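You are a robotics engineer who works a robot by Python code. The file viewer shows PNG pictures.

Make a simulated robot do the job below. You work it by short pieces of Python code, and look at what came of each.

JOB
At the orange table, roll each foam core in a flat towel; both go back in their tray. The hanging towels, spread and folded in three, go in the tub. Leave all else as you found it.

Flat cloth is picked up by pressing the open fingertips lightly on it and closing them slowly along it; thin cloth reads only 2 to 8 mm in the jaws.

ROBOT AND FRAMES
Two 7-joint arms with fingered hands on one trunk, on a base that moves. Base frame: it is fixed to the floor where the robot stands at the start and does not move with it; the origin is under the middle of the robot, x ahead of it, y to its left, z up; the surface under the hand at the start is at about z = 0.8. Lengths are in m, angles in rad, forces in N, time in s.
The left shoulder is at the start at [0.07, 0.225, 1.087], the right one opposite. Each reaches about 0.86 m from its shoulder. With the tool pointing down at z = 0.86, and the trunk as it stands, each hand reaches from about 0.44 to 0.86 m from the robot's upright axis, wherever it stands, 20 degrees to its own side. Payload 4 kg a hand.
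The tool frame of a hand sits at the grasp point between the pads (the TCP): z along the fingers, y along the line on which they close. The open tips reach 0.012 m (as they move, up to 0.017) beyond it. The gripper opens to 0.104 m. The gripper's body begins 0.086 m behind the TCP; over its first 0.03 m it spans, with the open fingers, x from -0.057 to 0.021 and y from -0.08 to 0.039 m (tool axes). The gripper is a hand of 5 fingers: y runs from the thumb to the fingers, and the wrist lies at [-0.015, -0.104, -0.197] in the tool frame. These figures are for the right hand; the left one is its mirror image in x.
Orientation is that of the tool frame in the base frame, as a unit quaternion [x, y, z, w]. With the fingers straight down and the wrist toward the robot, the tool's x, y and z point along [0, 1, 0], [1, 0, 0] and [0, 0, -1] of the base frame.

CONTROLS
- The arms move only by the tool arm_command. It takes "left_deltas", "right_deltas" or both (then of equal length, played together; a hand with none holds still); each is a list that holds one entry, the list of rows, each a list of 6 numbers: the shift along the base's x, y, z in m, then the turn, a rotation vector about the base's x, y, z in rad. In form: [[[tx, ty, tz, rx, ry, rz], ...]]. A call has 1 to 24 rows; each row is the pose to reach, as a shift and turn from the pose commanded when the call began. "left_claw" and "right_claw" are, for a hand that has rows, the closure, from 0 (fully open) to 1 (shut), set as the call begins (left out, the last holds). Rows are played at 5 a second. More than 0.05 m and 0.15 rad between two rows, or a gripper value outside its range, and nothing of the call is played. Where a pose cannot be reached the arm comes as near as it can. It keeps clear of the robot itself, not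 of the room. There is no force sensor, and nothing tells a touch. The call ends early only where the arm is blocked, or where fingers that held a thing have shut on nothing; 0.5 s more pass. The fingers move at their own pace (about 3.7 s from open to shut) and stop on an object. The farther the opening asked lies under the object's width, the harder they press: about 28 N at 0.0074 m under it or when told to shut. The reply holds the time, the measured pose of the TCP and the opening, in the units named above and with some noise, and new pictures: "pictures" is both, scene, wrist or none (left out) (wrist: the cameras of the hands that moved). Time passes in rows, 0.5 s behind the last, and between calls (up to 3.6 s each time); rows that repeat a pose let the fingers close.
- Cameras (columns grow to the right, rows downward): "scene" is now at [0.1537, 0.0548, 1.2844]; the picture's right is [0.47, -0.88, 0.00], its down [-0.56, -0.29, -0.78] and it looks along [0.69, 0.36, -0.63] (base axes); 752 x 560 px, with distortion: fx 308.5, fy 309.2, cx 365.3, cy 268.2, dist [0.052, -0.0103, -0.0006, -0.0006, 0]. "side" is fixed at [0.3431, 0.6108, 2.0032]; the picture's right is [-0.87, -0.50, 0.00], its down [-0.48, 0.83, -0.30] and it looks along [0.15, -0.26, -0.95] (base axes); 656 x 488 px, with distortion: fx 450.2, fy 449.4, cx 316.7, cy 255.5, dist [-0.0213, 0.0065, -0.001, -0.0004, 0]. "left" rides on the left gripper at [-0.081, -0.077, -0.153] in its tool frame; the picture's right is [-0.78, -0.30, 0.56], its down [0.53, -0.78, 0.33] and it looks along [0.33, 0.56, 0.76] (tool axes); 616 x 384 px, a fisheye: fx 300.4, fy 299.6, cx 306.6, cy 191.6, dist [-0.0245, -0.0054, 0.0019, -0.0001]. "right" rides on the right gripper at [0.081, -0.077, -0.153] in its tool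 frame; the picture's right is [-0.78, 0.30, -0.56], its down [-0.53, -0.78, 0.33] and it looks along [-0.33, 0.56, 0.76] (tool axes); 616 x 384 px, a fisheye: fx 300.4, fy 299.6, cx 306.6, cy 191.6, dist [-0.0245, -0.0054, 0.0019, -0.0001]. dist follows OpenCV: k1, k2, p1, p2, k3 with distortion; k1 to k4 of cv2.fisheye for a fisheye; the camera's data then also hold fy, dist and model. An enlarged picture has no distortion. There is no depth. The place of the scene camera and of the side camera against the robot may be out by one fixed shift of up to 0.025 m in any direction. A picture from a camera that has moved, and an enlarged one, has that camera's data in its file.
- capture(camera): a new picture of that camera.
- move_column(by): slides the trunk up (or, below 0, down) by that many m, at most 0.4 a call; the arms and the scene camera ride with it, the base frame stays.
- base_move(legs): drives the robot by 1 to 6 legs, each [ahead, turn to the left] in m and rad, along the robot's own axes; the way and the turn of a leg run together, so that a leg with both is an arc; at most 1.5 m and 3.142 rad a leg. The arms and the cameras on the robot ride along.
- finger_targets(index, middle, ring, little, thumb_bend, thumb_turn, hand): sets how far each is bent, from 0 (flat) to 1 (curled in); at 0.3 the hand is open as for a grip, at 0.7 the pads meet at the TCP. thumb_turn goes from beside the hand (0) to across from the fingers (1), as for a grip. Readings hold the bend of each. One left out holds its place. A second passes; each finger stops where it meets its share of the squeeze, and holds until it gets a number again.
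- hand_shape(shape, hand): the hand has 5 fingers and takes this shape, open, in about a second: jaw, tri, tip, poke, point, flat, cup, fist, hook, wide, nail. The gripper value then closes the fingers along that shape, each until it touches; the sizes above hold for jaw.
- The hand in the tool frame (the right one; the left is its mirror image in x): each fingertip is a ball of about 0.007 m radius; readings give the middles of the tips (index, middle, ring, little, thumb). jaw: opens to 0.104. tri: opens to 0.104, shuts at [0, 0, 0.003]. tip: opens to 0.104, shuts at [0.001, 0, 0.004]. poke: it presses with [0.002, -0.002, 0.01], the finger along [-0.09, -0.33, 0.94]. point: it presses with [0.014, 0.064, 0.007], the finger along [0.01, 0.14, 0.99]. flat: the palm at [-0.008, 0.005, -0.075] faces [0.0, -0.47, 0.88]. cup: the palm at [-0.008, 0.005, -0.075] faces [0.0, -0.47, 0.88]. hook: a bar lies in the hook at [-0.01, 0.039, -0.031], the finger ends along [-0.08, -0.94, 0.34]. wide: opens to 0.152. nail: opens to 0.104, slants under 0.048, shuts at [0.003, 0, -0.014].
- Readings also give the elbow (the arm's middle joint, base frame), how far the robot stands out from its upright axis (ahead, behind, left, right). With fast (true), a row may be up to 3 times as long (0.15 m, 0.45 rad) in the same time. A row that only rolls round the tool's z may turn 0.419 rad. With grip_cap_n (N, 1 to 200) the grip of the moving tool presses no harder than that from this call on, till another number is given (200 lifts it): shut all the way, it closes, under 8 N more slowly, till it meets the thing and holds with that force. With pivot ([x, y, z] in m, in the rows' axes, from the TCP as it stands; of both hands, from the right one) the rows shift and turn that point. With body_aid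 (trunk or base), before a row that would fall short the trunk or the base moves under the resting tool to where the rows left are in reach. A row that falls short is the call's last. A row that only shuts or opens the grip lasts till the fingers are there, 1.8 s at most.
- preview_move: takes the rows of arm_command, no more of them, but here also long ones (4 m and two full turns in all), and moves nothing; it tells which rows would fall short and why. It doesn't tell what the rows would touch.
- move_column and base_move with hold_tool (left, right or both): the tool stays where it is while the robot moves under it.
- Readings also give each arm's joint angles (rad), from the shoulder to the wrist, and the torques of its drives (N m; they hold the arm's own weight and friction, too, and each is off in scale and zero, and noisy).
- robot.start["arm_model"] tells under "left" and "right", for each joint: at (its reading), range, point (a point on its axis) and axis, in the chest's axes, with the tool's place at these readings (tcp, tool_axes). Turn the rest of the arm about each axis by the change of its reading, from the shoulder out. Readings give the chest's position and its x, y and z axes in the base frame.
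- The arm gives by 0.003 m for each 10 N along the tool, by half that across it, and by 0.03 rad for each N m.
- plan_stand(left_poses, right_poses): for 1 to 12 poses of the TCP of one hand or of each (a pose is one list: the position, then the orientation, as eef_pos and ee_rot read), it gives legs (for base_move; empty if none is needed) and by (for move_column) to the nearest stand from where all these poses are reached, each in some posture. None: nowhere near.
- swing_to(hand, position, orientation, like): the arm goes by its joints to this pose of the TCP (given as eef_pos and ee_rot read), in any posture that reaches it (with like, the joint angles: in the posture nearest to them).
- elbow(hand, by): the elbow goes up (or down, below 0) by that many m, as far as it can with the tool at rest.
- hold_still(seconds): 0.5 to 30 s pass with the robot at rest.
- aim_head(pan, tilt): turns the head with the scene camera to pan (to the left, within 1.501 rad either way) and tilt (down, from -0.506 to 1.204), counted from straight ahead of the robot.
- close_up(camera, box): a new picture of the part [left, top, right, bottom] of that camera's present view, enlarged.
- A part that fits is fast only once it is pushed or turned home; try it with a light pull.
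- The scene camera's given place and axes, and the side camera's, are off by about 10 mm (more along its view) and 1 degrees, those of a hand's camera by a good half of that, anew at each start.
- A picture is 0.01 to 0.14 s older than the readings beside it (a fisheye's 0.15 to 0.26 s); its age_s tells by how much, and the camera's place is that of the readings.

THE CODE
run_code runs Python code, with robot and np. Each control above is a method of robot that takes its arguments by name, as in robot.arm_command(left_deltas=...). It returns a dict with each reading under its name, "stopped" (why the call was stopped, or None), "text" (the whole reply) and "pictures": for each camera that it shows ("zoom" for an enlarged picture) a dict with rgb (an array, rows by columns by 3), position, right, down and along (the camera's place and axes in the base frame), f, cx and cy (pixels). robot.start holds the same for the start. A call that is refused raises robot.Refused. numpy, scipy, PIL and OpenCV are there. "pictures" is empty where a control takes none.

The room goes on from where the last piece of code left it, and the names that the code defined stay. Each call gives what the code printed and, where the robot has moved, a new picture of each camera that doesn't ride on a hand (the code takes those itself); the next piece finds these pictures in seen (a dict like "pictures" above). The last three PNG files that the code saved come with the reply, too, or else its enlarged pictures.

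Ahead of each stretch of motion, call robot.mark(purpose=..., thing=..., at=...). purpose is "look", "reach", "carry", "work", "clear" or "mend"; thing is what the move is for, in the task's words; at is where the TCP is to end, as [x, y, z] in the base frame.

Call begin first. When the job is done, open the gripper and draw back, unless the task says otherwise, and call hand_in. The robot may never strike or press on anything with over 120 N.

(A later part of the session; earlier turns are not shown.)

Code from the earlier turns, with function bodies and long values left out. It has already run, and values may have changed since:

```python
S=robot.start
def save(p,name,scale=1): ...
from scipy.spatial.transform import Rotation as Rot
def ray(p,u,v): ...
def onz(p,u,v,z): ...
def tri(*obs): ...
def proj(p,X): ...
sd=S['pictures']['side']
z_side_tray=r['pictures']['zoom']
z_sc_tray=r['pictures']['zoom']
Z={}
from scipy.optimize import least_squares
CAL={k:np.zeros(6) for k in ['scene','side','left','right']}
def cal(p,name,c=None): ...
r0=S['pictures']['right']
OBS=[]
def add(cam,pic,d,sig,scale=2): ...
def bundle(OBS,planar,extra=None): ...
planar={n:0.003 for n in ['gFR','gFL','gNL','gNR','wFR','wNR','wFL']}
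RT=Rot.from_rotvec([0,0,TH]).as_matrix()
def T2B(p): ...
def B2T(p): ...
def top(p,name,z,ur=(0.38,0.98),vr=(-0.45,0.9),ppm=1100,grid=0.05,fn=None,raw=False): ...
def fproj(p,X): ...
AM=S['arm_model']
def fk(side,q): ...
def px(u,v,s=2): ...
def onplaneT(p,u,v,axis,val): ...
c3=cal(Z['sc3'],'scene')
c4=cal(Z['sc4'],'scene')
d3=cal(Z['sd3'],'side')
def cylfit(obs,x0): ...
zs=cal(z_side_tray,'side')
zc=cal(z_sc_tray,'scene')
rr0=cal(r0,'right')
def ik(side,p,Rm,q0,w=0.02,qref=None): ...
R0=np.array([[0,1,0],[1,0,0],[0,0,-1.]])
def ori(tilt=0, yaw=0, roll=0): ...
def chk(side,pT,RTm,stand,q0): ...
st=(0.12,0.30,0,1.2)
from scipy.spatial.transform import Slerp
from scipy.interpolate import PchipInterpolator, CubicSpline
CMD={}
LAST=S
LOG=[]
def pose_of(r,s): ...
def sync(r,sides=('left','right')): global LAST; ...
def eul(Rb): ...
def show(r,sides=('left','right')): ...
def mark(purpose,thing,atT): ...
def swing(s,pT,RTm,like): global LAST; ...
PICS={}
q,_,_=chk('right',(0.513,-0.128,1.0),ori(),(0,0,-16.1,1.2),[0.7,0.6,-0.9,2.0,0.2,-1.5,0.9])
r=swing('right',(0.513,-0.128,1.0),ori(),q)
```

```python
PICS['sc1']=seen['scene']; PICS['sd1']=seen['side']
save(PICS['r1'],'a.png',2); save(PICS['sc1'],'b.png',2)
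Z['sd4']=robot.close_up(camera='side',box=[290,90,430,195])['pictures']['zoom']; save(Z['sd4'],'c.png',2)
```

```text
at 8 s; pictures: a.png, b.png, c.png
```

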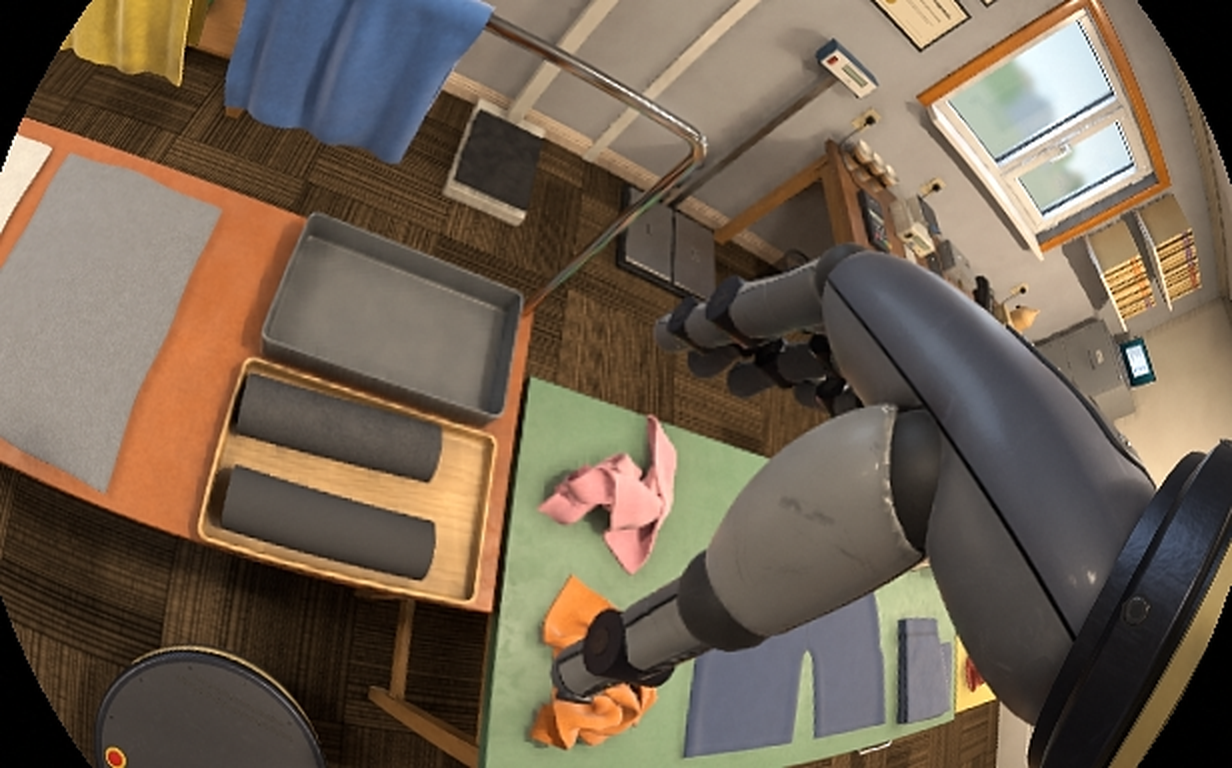

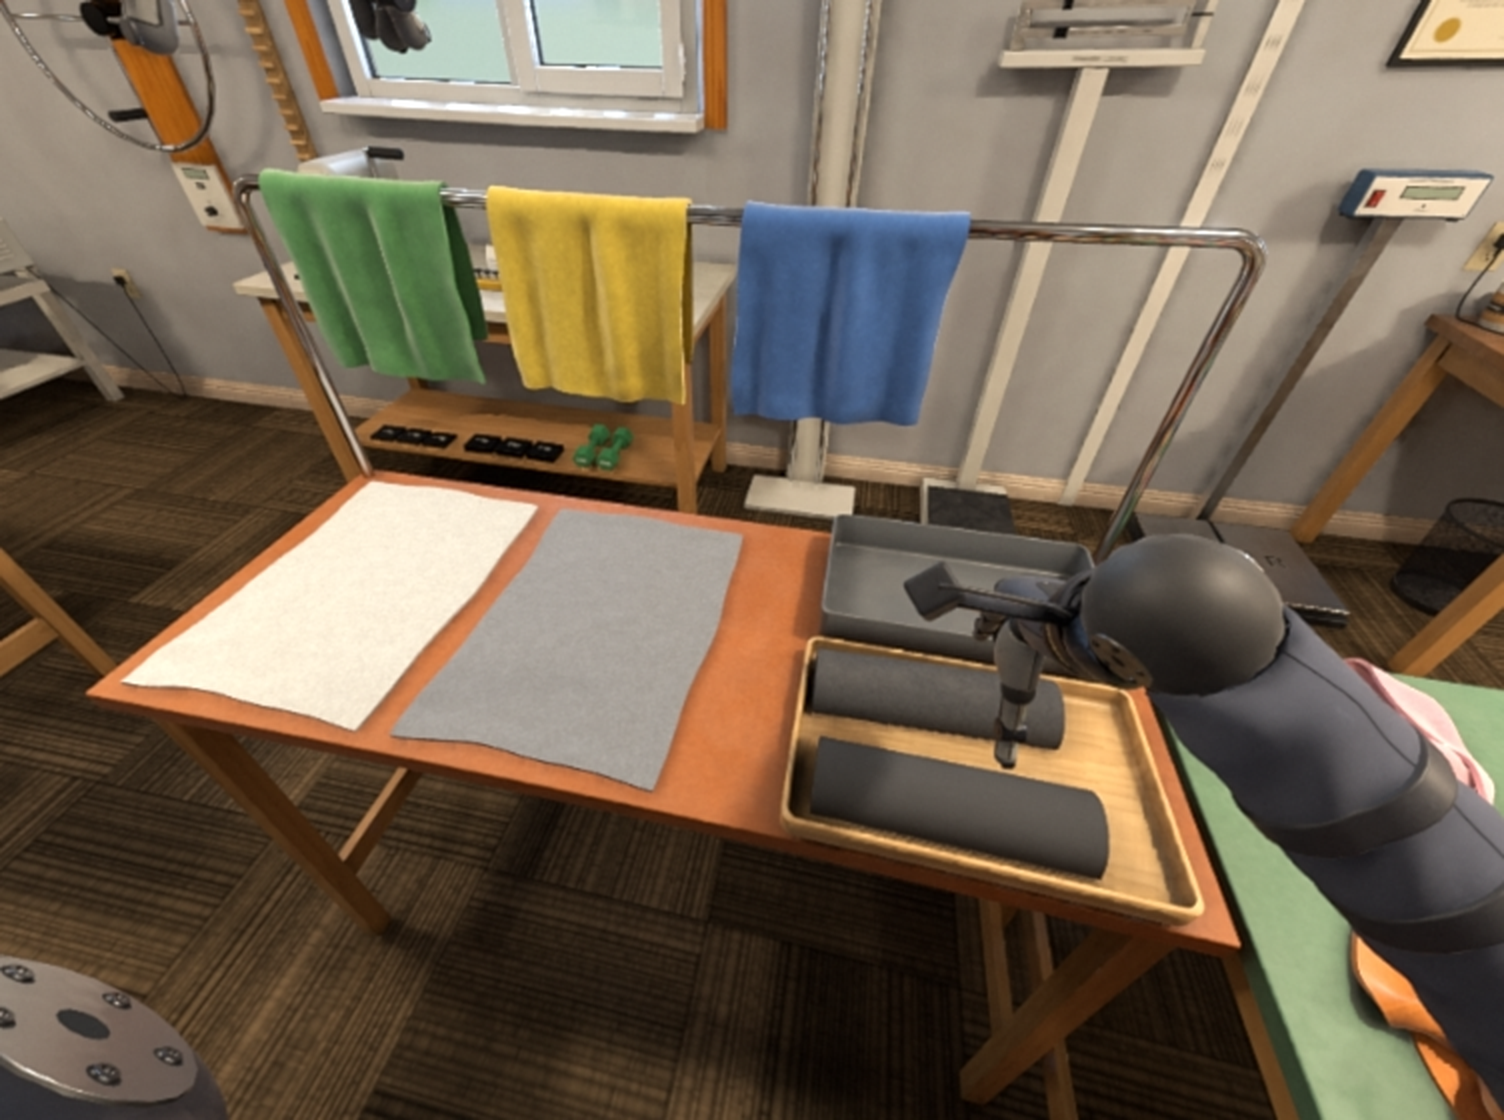

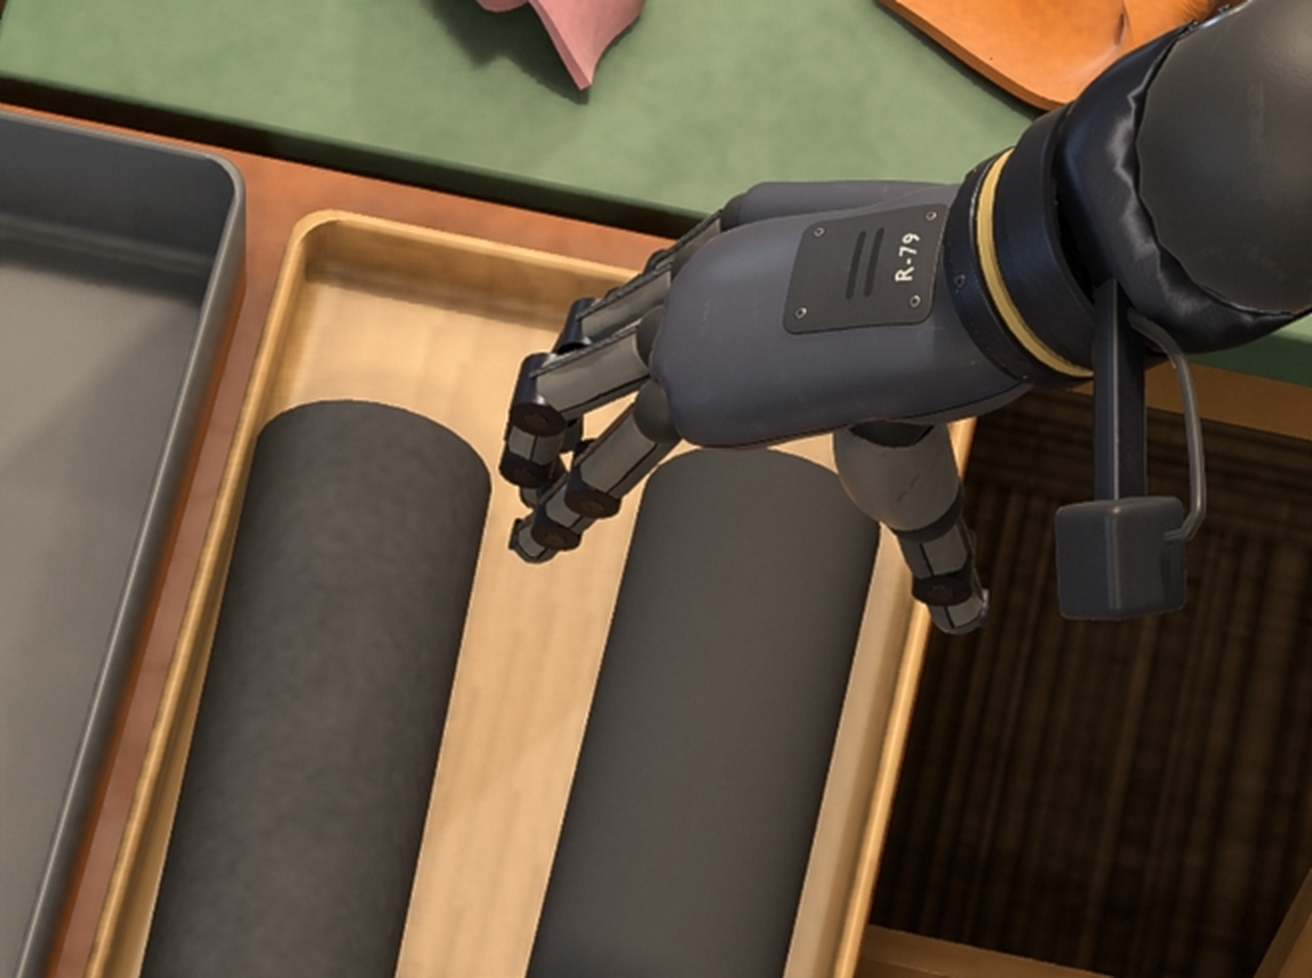

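```python
add('right',PICS['r2'],dict(gFR=(389,6),gNR=(15,338),tNR=(697,753),oC=(810,702),pC=(877,706)),0.6)
add('right',PICS['r1'],dict(gFR=(221,209),gFL=(70,153),gNR=(106,491),wFR=(52,147),tNR=(491,611),grn=(531,377),bBR=(398,164),yBR=(180,86),oC=(572,574),pC=(633,574)),0.6)
add('right',r0,dict(oC=(618,568),pC=(683,568)),0.7)
add('side',sd,dict(oC=(765,175)),0.7)
add('scene',PICS['sc1'],dict(gFR=(742,535),gFL=(561,510),gNL=(392,735),gNR=(653,788),wFR=(537,505),wNR=(356,726),wFL=(371,481),tNR=(1241,947),bBL=(733,414),bBR=(917,424),yBR=(685,404),gBR=(485,383)),0.6)
pr,Rr=pose_of(LAST,'right')
tipI=pr+Rr@np.array(LAST['right_fingertips'][0]); tipT=pr+Rr@np.array(LAST['right_fingertips'][4])
KN=[('side',Z['sd4'],tipI,px(536,543),1.5),('side',Z['sd4'],tipT,px(960,612),1.5),('scene',PICS['sc1'],tipT,px(1006,757),1.0),('right',PICS['r2'],tipT,px(575,678),2.0),('right',PICS['r2'],tipI,px(674,334),2.0)]
for c,p,X,uv,s in KN: print(c,proj(cal(p,c),X)[0],uv)
def extra(cs,zt,P):
    r=[]
    for c,p,X,uv,s in KN: r+=list((fproj(cal(p,c,cs[c]),X)[0]-uv)/s)
    return r
cs,zt,P,sol,sg=bundle(OBS,planar,extra)
print(cs,zt,sg[24]);print({k:B2T(v) for k,v in P.items()});print(sol.fun[:2*len(OBS)].reshape(-1,2).T.round(1),sol.fun[-10:])
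CAL.update(cs);ZT=zt
zs=cal(z_side_tray,'side');zc=cal(z_sc_tray,'scene');rr0=cal(r0,'right');rr2=cal(PICS['r2'],'right')
print(cylfit([(zs,467,181),(zs,416,398),(zs,541,193),(zs,494,408),(zc,129,290),(zc,478,348),(zc,122,385),(zc,480,453),(rr0,*px(234,442)),(rr0,*px(462,506)),(rr0,*px(221,516)),(rr0,*px(452,577)),(rr2,*px(282,361)),(rr2,*px(650,582)),(rr2,*px(212,484)),(rr2,*px(540,662))],[0.513,0,0.845,0.036]))
print(cylfit([(zs,348,166),(zs,301,385),(zs,421,178),(zs,378,396),(zc,126,191),(zc,425,226),(zc,119,265),(zc,422,307),(rr0,*px(253,336)),(rr0,*px(472,399)),(rr0,*px(238,404)),(rr0,*px(460,463)),(rr2,*px(372,209)),(rr2,*px(686,410)),(rr2,*px(308,307)),(rr2,*px(648,507))],[0.635,0,0.845,0.036]))
```

```text
side [262.4838 279.2447] (267.75, 271.25)
side [472.2549 311.6187] (479.75, 305.75)
scene [500.2368 380.8407] (502.75, 378.25)
right [275.0893 333.0015] (287.25, 338.75)
right [323.9101 169.5758] (336.75, 166.75)
{'scene': array([-0.003 , -0.0129, -0.0007, -0.0144, -0.0074, -0.0094]), 'side': array([-0.0053, -0.006 , -0.0153, -0.0018,  0.0001,  0.0053]), 'left': array([ 0.0034, -0.0005,  0.0121, -0.006 , -0.0019,  0.0035]), 'right': array([-0.0102,  0.0029,  0.0097, -0.0027,  0.0069, -0.0083])} 0.8018929217657738 0.0021844950698461647
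{'bBL': array([0.8954, 0.1675, 1.0081]), 'bBR': array([ 0.8978, -0.0673,  1.0176]), 'gBR': array([0.8958, 0.529 , 1.0111]), 'gFL': array([0.8921, 0.4504, 0.8045]), 'gFR': array([0.8892, 0.1515, 0.8051]), 'gNL': array([0.4712, 0.4585, 0.8051]), 'gNR': array([0.4688, 0.1601, 0.8046]), 'grn': array([ 0.8069, -0.3772,  0.8013]), 'oC': array([ 0.5223, -0.4802,  0.8049]), 'pC': array([ 0.5362, -0.5789,  0.8163]), 'tNR': array([ 0.4528, -0.3639,  0.802 ]), 'wFL': array([0.8926, 0.789 , 0.8047]), 'wFR': array([0.8903, 0.4897, 0.805 ]), 'wNR': array([0.4694, 0.4983, 0.805 ]), 'yBR': array([0.8926, 0.237 , 1.0148])}
[[ 0.2  0.4 -0.8  0.1 -0.7 -0.3 -0.5  0.1  0.4  0.1  0.3 -0.3 -0.5  0.7  0.2 -0.5 -0.7 -0.   1.1 -0.1  0.6 -0.3  0.5  0.2  0.3  0.1  0.7  0.3 -0.1
  -0.9 -0.8  0.3 -0.2  0.3  0.5 -0.   0.4  0.8 -0.5 -0.4  0.2  1.4 -0.5 -0.8  0.1  0.   0.9 -0.1 -0.2  0.2  0.6  0.2  0.  -2.1  0.2  0.1 -0.1 -0.2
   0.1  0.7  0.7 -1.5 -0.4  1.2  0.1  0.8 -0.   1.1 -0.5 -1.4 -0.1]
 [ 0.7  0.  -0.3  0.2 -0.3  0.4 -0.4  0.5 -1.  -0.2 -0.6 -0.7  0.5 -0.1 -0.2 -0.2  0.8  0.3 -1.5  0.8  0.2  0.3  0.3  0.1 -2.7  0.1  0.5  0.2  0.
   0.2  0.3 -0.1  1.5 -0.3  0.8 -0.6  0.7  0.   0.1 -0.2 -0.2 -0.4 -0.2 -0.2 -0.8  0.1  0.1 -0.3  2.   0.3 -0.1 -0.5 -0.5  0.4  0.5  0.1  0.6 -0.3
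   0.2  0.2 -1.1  0.1  2.6  0.8  3.4  0.5 -0.6 -0.6  0.8  0.2 -0. ]] [ 0.7295  0.1388 -0.3515 -0.7584 -0.7648 -0.3946 -0.0899 -0.5823 -1.2585  0.9752]
(array([ 0.5145, -0.0028,  0.8181,  0.0383]), array([ 0.0012,  0.0007,  0.0013,  0.001 , -0.0019, -0.001 , -0.0013, -0.0017, -0.0003,  0.0015, -0.0007,  0.0015,  0.0002, -0.0005,  0.    ,
       -0.    ]))
(array([ 0.6364, -0.0464,  0.8205,  0.0367]), array([ 0.0024,  0.0017,  0.0027,  0.0028, -0.0025, -0.0024, -0.0027, -0.0007, -0.0001,  0.0005, -0.0004,  0.0007, -0.001 ,  0.0011, -0.0013,
       -0.001 ]))
at 8 s; pictures: none, as the robot has not moved
```

```python
Z['e1']=robot.close_up(camera='side',box=[285,165,395,247])['pictures']['zoom']; save(Z['e1'],'a.png',2)
Z['e2']=robot.close_up(camera='right',box=[70,85,240,260])['pictures']['zoom']; save(Z['e2'],'b.png',2)
Z['e3']=robot.close_up(camera='scene',box=[385,305,610,470])['pictures']['zoom']; save(Z['e3'],'c.png',2)
```

```text
at 8 s; pictures: a.png, b.png, c.png
```

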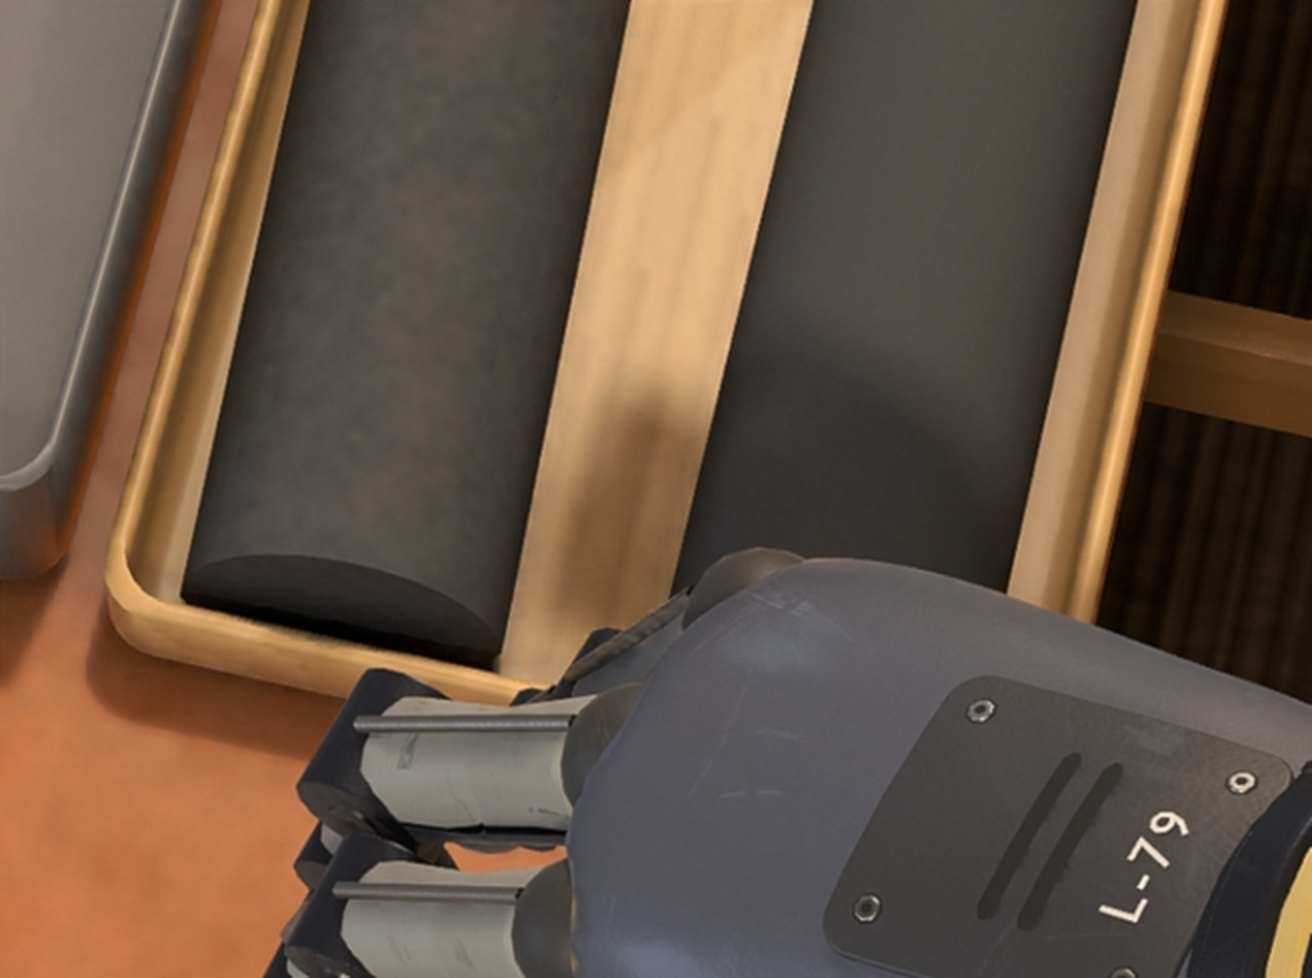

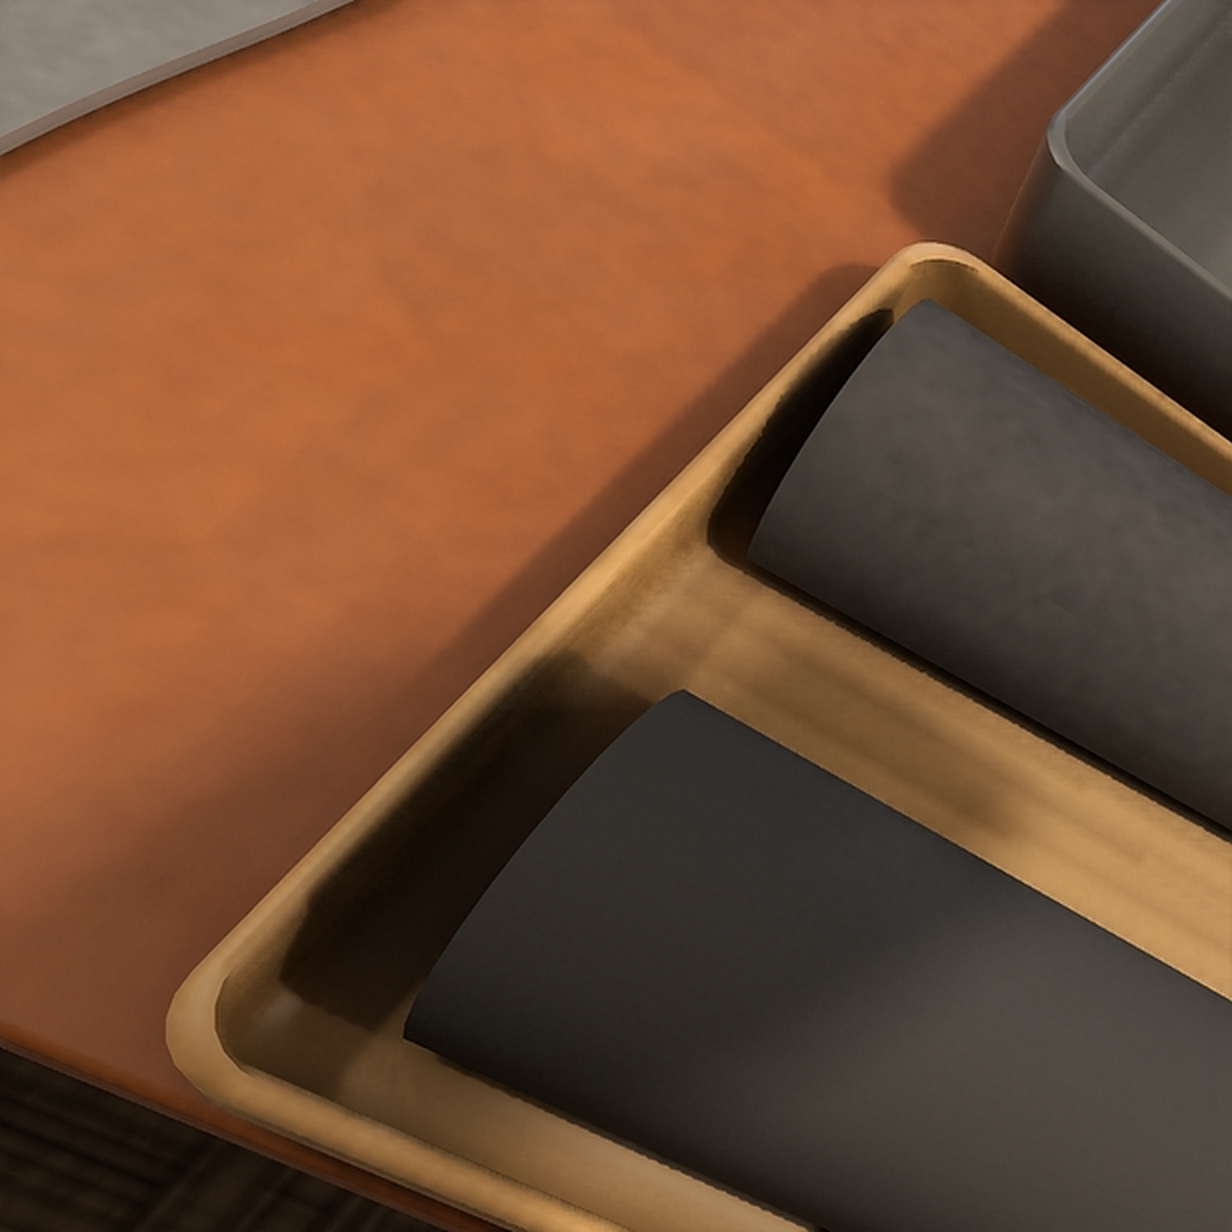

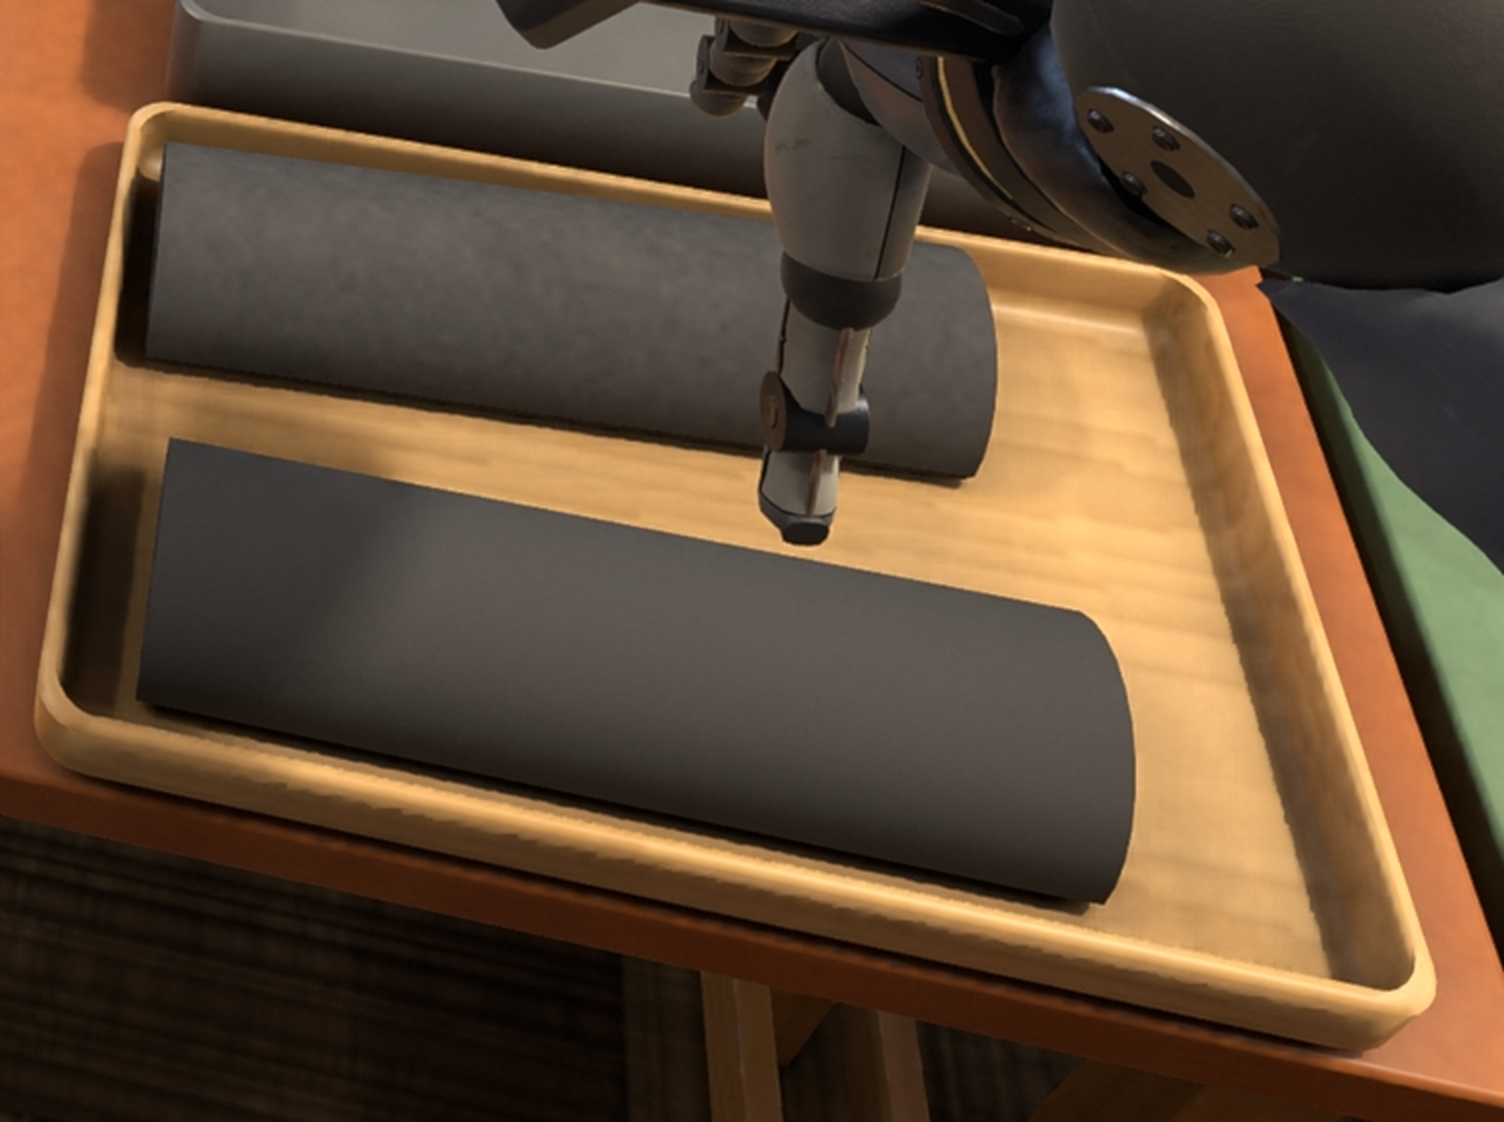

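```python
def bright(a,g=0.55): return (255*(a/255.)**g).astype(np.uint8)
PICS['l1']=robot.capture(camera='left')['pictures']['left']
c=fproj(cal(PICS['l1'],'left'),T2B((0.57,0.0,0.83)))[0]; print(c)
Z['e4']=robot.close_up(camera='left',box=[int(c[0]-45),int(c[1]-45),int(c[0]+45),int(c[1]+45)])['pictures']['zoom']; save(bright(Z['e4']['rgb']),'a.png',2)
save(bright(z_side_tray['rgb'][350:450,280:520]),'b.png',6)
save(bright(Z['e1']['rgb']),'c.png',2)
```

```text
[500.1721 175.8179]
at 8 s; pictures: a.png, b.png, c.png
```

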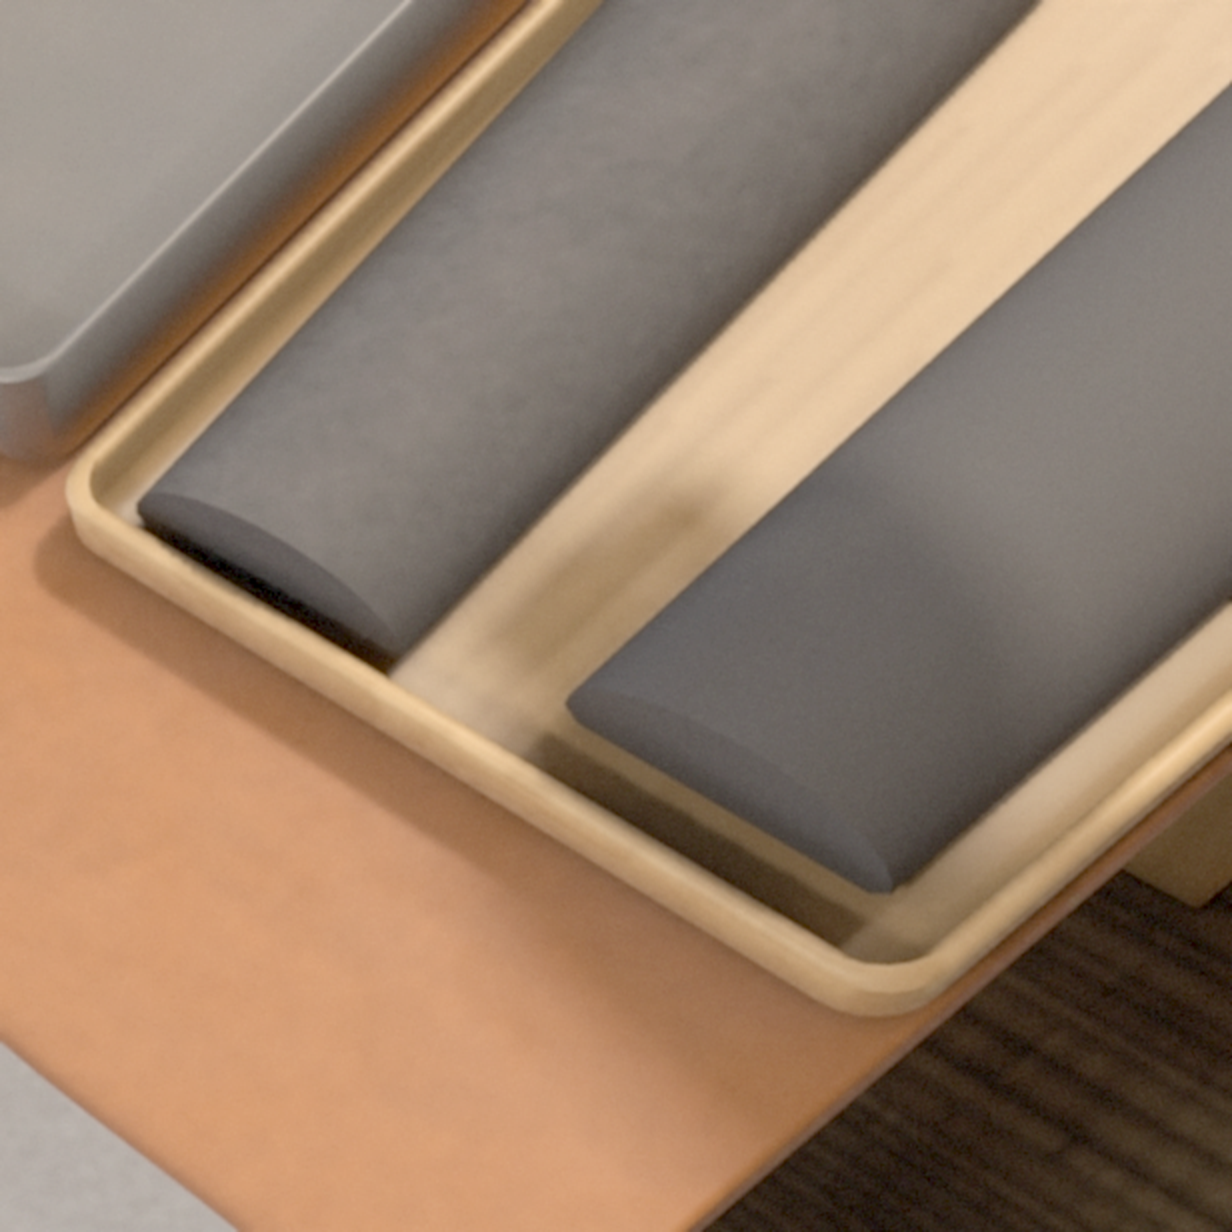

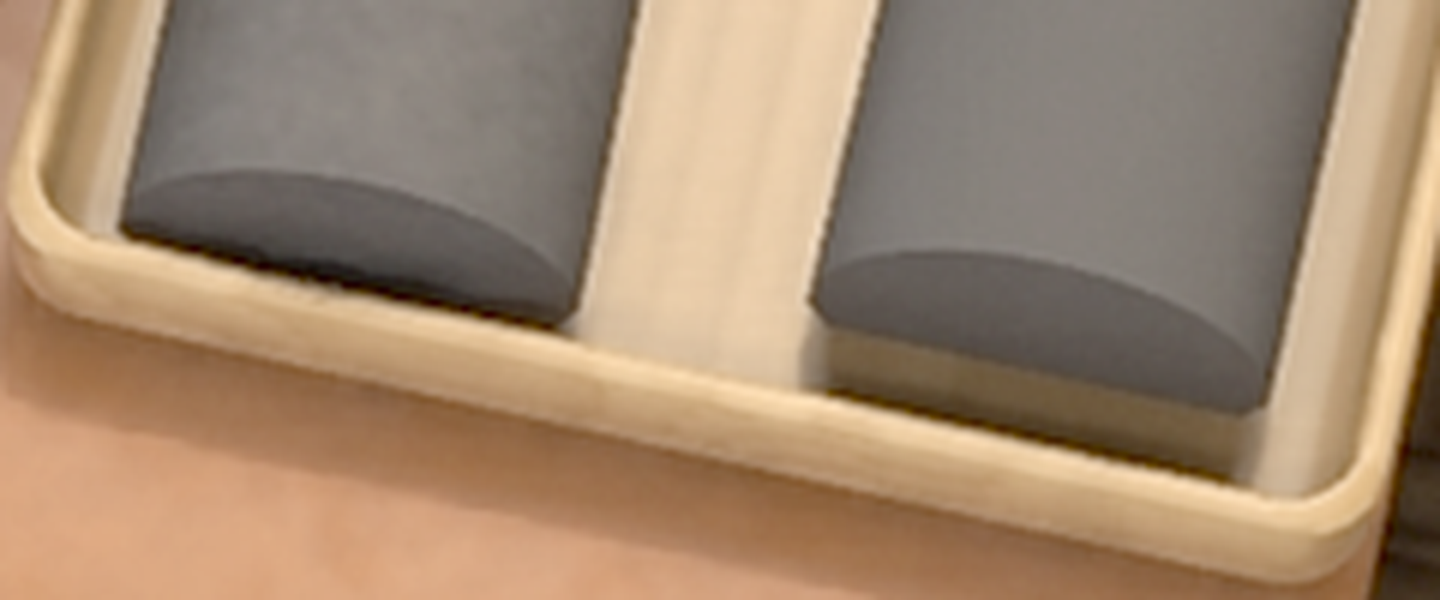

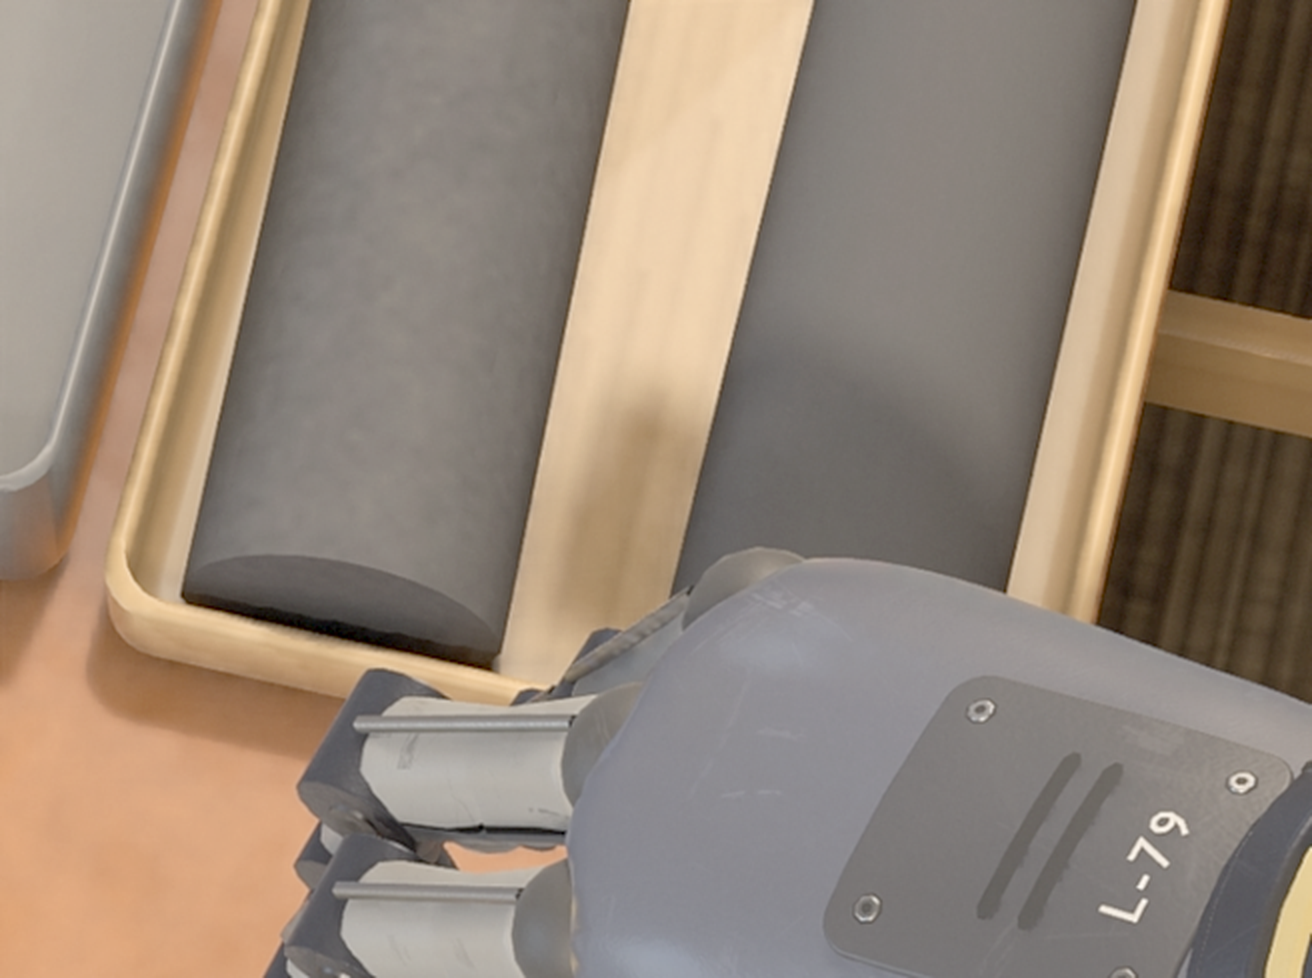

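```python
zs=cal(z_side_tray,'side');e4=cal(Z['e4'],'left');e3=cal(Z['e3'],'scene');e2=cal(Z['e2'],'right')
def cp(u,v): return 280+(u+.5)/6-.5,350+(v+.5)/6-.5
print('near core corner far',B2T(tri((zs,*cp(810,302)),(e4,*px(567,704)))[0]))
X,e=tri((zs,*cp(1267,405)),(e4,*px(893,888)),(e3,*px(136,698)),(e2,*px(403,1037)));print('near core corner near',B2T(X),e)
v0=B2T(X)[1]
for uv in [(830,327),(810,300),(830,272),(870,255),(950,249),(1050,263),(1150,298),(1220,340),(1262,385),(1267,405),(1240,414)]:
    print(onplaneT(zs,*cp(*uv),1,v0))
print('e4')
for uv in [(580,722),(567,704),(590,690),(640,698),(720,735),(800,785),(860,840),(893,888),(872,893)]:
    print(onplaneT(e4,*px(*uv),1,v0))
print('right end')
X,e=tri((zs,541,193),(e3,*px(1104,903)),(cal(r0,'right'),*px(452,577)));print(B2T(X),e)
for uv in [(1104,903),(1125,860),(1136,770),(1125,680),(1100,628),(1082,612)]:
    print(onplaneT(e3,*px(*uv),1,B2T(X)[1]))
print('tray rim corners')
print(B2T(tri((e4,*px(872,975)),(e2,*px(200,1040)),(e3,*px(52,722)))[0]),B2T(tri((e4,*px(80,495)),(e2,*px(930,250)),(e3,*px(142,112)))[0]))
print('tub rim corner',B2T(tri((e4,*px(20,374)),(e2,*px(1055,140)),(cal(Z['e1'],'side'),*px(25,478)))[0]))
```

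```text
near core corner far [0.5541 0.0022 0.8189]
near core corner near [0.4757 0.0007 0.8148] 0.001155964779590105
[0.5503 0.0007 0.8062]
[0.5543 0.0007 0.816 ]
[0.5516 0.0007 0.8299]
[0.5454 0.0007 0.8407]
[0.5326 0.0007 0.8504]
[0.5162 0.0007 0.8537]
[0.4991 0.0007 0.8484]
[0.4864 0.0007 0.8374]
[0.4777 0.0007 0.8224]
[0.476  0.0007 0.8143]
[0.4799 0.0007 0.8078]
e4
[0.5514 0.0007 0.8069]
[0.5551 0.0007 0.8142]
[0.55   0.0007 0.8326]
[0.5382 0.0007 0.8458]
[0.5195 0.0007 0.8509]
[0.501  0.0007 0.848 ]
[0.4861 0.0007 0.8353]
[0.4764 0.0007 0.8173]
[0.4796 0.0007 0.8062]
right end
[ 0.475  -0.2588  0.8162] 0.0013054028724411176
[ 0.4756 -0.2588  0.8135]
[ 0.4796 -0.2588  0.8306]
[ 0.4955 -0.2588  0.8479]
[ 0.5175 -0.2588  0.8537]
[ 0.5363 -0.2588  0.8469]
[ 0.5456 -0.2588  0.8388]
tray rim corners
[0.4629 0.0227 0.8194] [0.6809 0.0237 0.83  ]
tub rim corner [0.7064 0.013  0.8618]
at 8 s; pictures: none, as the robot has not moved
```

```python
def mkpath(s,wps):
    # wps: list of (posT, RTm); returns function of knot parameter
    ps=[CMD[s][0]]+[T2B(w[0]) for w in wps]; Rs=[CMD[s][1]]+[RT@w[1] for w in wps]
    return np.array(ps),Rot.from_matrix(np.array(Rs))
def plan(W,step=0.035,astep=0.12,n=None,ease=True,lin=False):
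    D={s:mkpath(s,w) for s,w in W.items()}
    seg=None
    for s,(ps,Rs) in D.items():
        d=np.maximum(np.linalg.norm(np.diff(ps,axis=0),axis=1)/step,(Rs[1:]*Rs[:-1].inv()).magnitude()/astep)
        seg=d if seg is None else np.maximum(seg,d)
    seg=np.maximum(seg,0.05);k=np.r_[0,np.cumsum(seg)];L=k[-1]
    N=n or max(1,int(np.ceil(L))+(2 if ease and L>2 else 0))
    while True:
        w=np.ones(N)
        if ease and N>=4: w[0]=0.55;w[-1]=0.35;w[-2]=0.75
        t=np.minimum(np.cumsum(w)/w.sum()*L,L)
        out={};ok=True
        for s,(ps,Rs) in D.items():
            pp=np.stack([np.interp(t,k,ps[:,i]) for i in range(3)],1) if lin else PchipInterpolator(k,B2T(ps))(t)@RT.T
            RR=Slerp(k,Rs)(t);out[s]=(pp,RR)
            dp=np.linalg.norm(np.diff(np.vstack([ps[0],pp]),axis=0),axis=1).max()
            RA=Rot.concatenate([Rs[0],RR]);da=(RA[1:]*RA[:-1].inv()).magnitude().max()
            if dp>0.0485 or da>0.146: ok=False
        if ok: return out
        N+=1
def rows_of(s,pp,RR):
    p0,R0_=CMD[s]
    return [[float(x) for x in np.r_[p-p0,(RR[i]*Rot.from_matrix(R0_).inv()).as_rotvec()]] for i,p in enumerate(pp)]
def play(out,claw=None,hold=0,pre=0,pictures='none',quiet=False,**kw):
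    global LAST
    out={s:(np.vstack([CMD[s][0]]*pre+[pp]+[pp[-1]]*hold),Rot.concatenate([Rot.from_matrix(CMD[s][1])]*pre+[RR]+[RR[-1]]*hold)) for s,(pp,RR) in out.items()}
    N=len(next(iter(out.values()))[0]);nc=int(np.ceil(N/24));b=np.linspace(0,N,nc+1).round().astype(int)
    for i,j in zip(b[:-1],b[1:]):
        a=dict(kw)
        for s,(pp,RR) in out.items():
            a[s+'_deltas']=[rows_of(s,pp[i:j],RR[i:j])]
            if claw and s in claw and i==0: a[s+'_claw']=float(claw[s])
        if j==N and pictures!='none': a['pictures']=pictures
        r=robot.arm_command(**a);LAST=r;LOG.append(r)
        if r['stopped']:
            print('STOPPED',r['stopped']);print(r['text']);sync(r,list(out));return r
        for s,(pp,RR) in out.items(): CMD[s]=(pp[j-1],RR[j-1].as_matrix())
        extra_=[l for l in r['text'].split('\n') if l.split(':')[0] not in S or l.startswith('stopped')]
        if extra_ and not quiet: print('note:',extra_)
    if not quiet: print('rows',N);show(r,list(out))
    return r
def go(left=None,right=None,claw=None,hold=0,pre=0,step=0.035,astep=0.12,n=None,ease=True,lin=False,**kw):
    W={s:w for s,w in (('left',left),('right',right)) if w}
    return play(plan(W,step,astep,n,ease,lin),claw,hold,pre,**kw)
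def preview(left=None,right=None,**kw):
    W={s:w for s,w in (('left',left),('right',right)) if w}
    out=plan(W,**kw);a={}
    for s,(pp,RR) in out.items():
        idx=np.unique(np.linspace(0,len(pp)-1,min(24,len(pp))).round().astype(int));a[s+'_deltas']=[rows_of(s,pp[idx],RR[idx])]
    r=robot.preview_move(**a);print(r['text']);return r
def cur(s): return B2T(CMD[s][0]),RT.T@CMD[s][1]
def tips(r,s):
    p,R_=pose_of(r,s);return B2T(p+np.array(r[s+'_fingertips'])@R_.T)
def grip(claw,rows=3,**kw):
    return go(**{s:[cur(s)] for s in claw},claw=claw,n=rows,ease=False,**kw)
r=go(right=[((0.522,-0.126,0.89),ori(-10)),((0.522,-0.126,0.836),ori(-10))],claw={'right':0.115},step=0.028,pictures='wrist')
print(tips(r,'right'),r['right_fingertips'],r['right_bend'])
save(r['pictures']['right'],'a.png',2)
Z['t']=robot.close_up(camera='scene',box=[410,320,600,460])['pictures']['zoom']; save(Z['t'],'b.png',1.5)
```

```text
note: ["right joints allow a turn about the tool's z of: [1.047, -1.92]"]
rows 8
t 9.6 stopped None chest [0.0002, 0.0002, 1.2021]
  right T [ 0.522  -0.1259  0.8355] tilt/yaw/roll [-9.9  0.1  0.2] err [-0.      0.0001 -0.0005] open 0.0921 
    q [0.841, 0.202, -1.084, 1.562, 0.497, -1.461, 0.789] tq [14.15, -1.25, 4.23, 4.84, -0.46, 0.28, 0.0] elbowT [ 0.23 -0.35  0.99]
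[[ 0.5737 -0.1194  0.8226]
 [ 0.5741 -0.1376  0.8231]
 [ 0.5747 -0.153   0.8263]
 [ 0.5779 -0.1684  0.8427]
 [ 0.4679 -0.126   0.8421]] [[0.0064, 0.0532, 0.0038], [-0.0118, 0.0534, 0.0032], [-0.0272, 0.0535, -0.0001], [-0.0426, 0.0538, -0.0168], [0.0, -0.0544, 0.0028]] [0.35, 0.35, 0.35, 0.34, 0.34, 0.98]
at 10 s; pictures: scene, side, a.png, b.png
```

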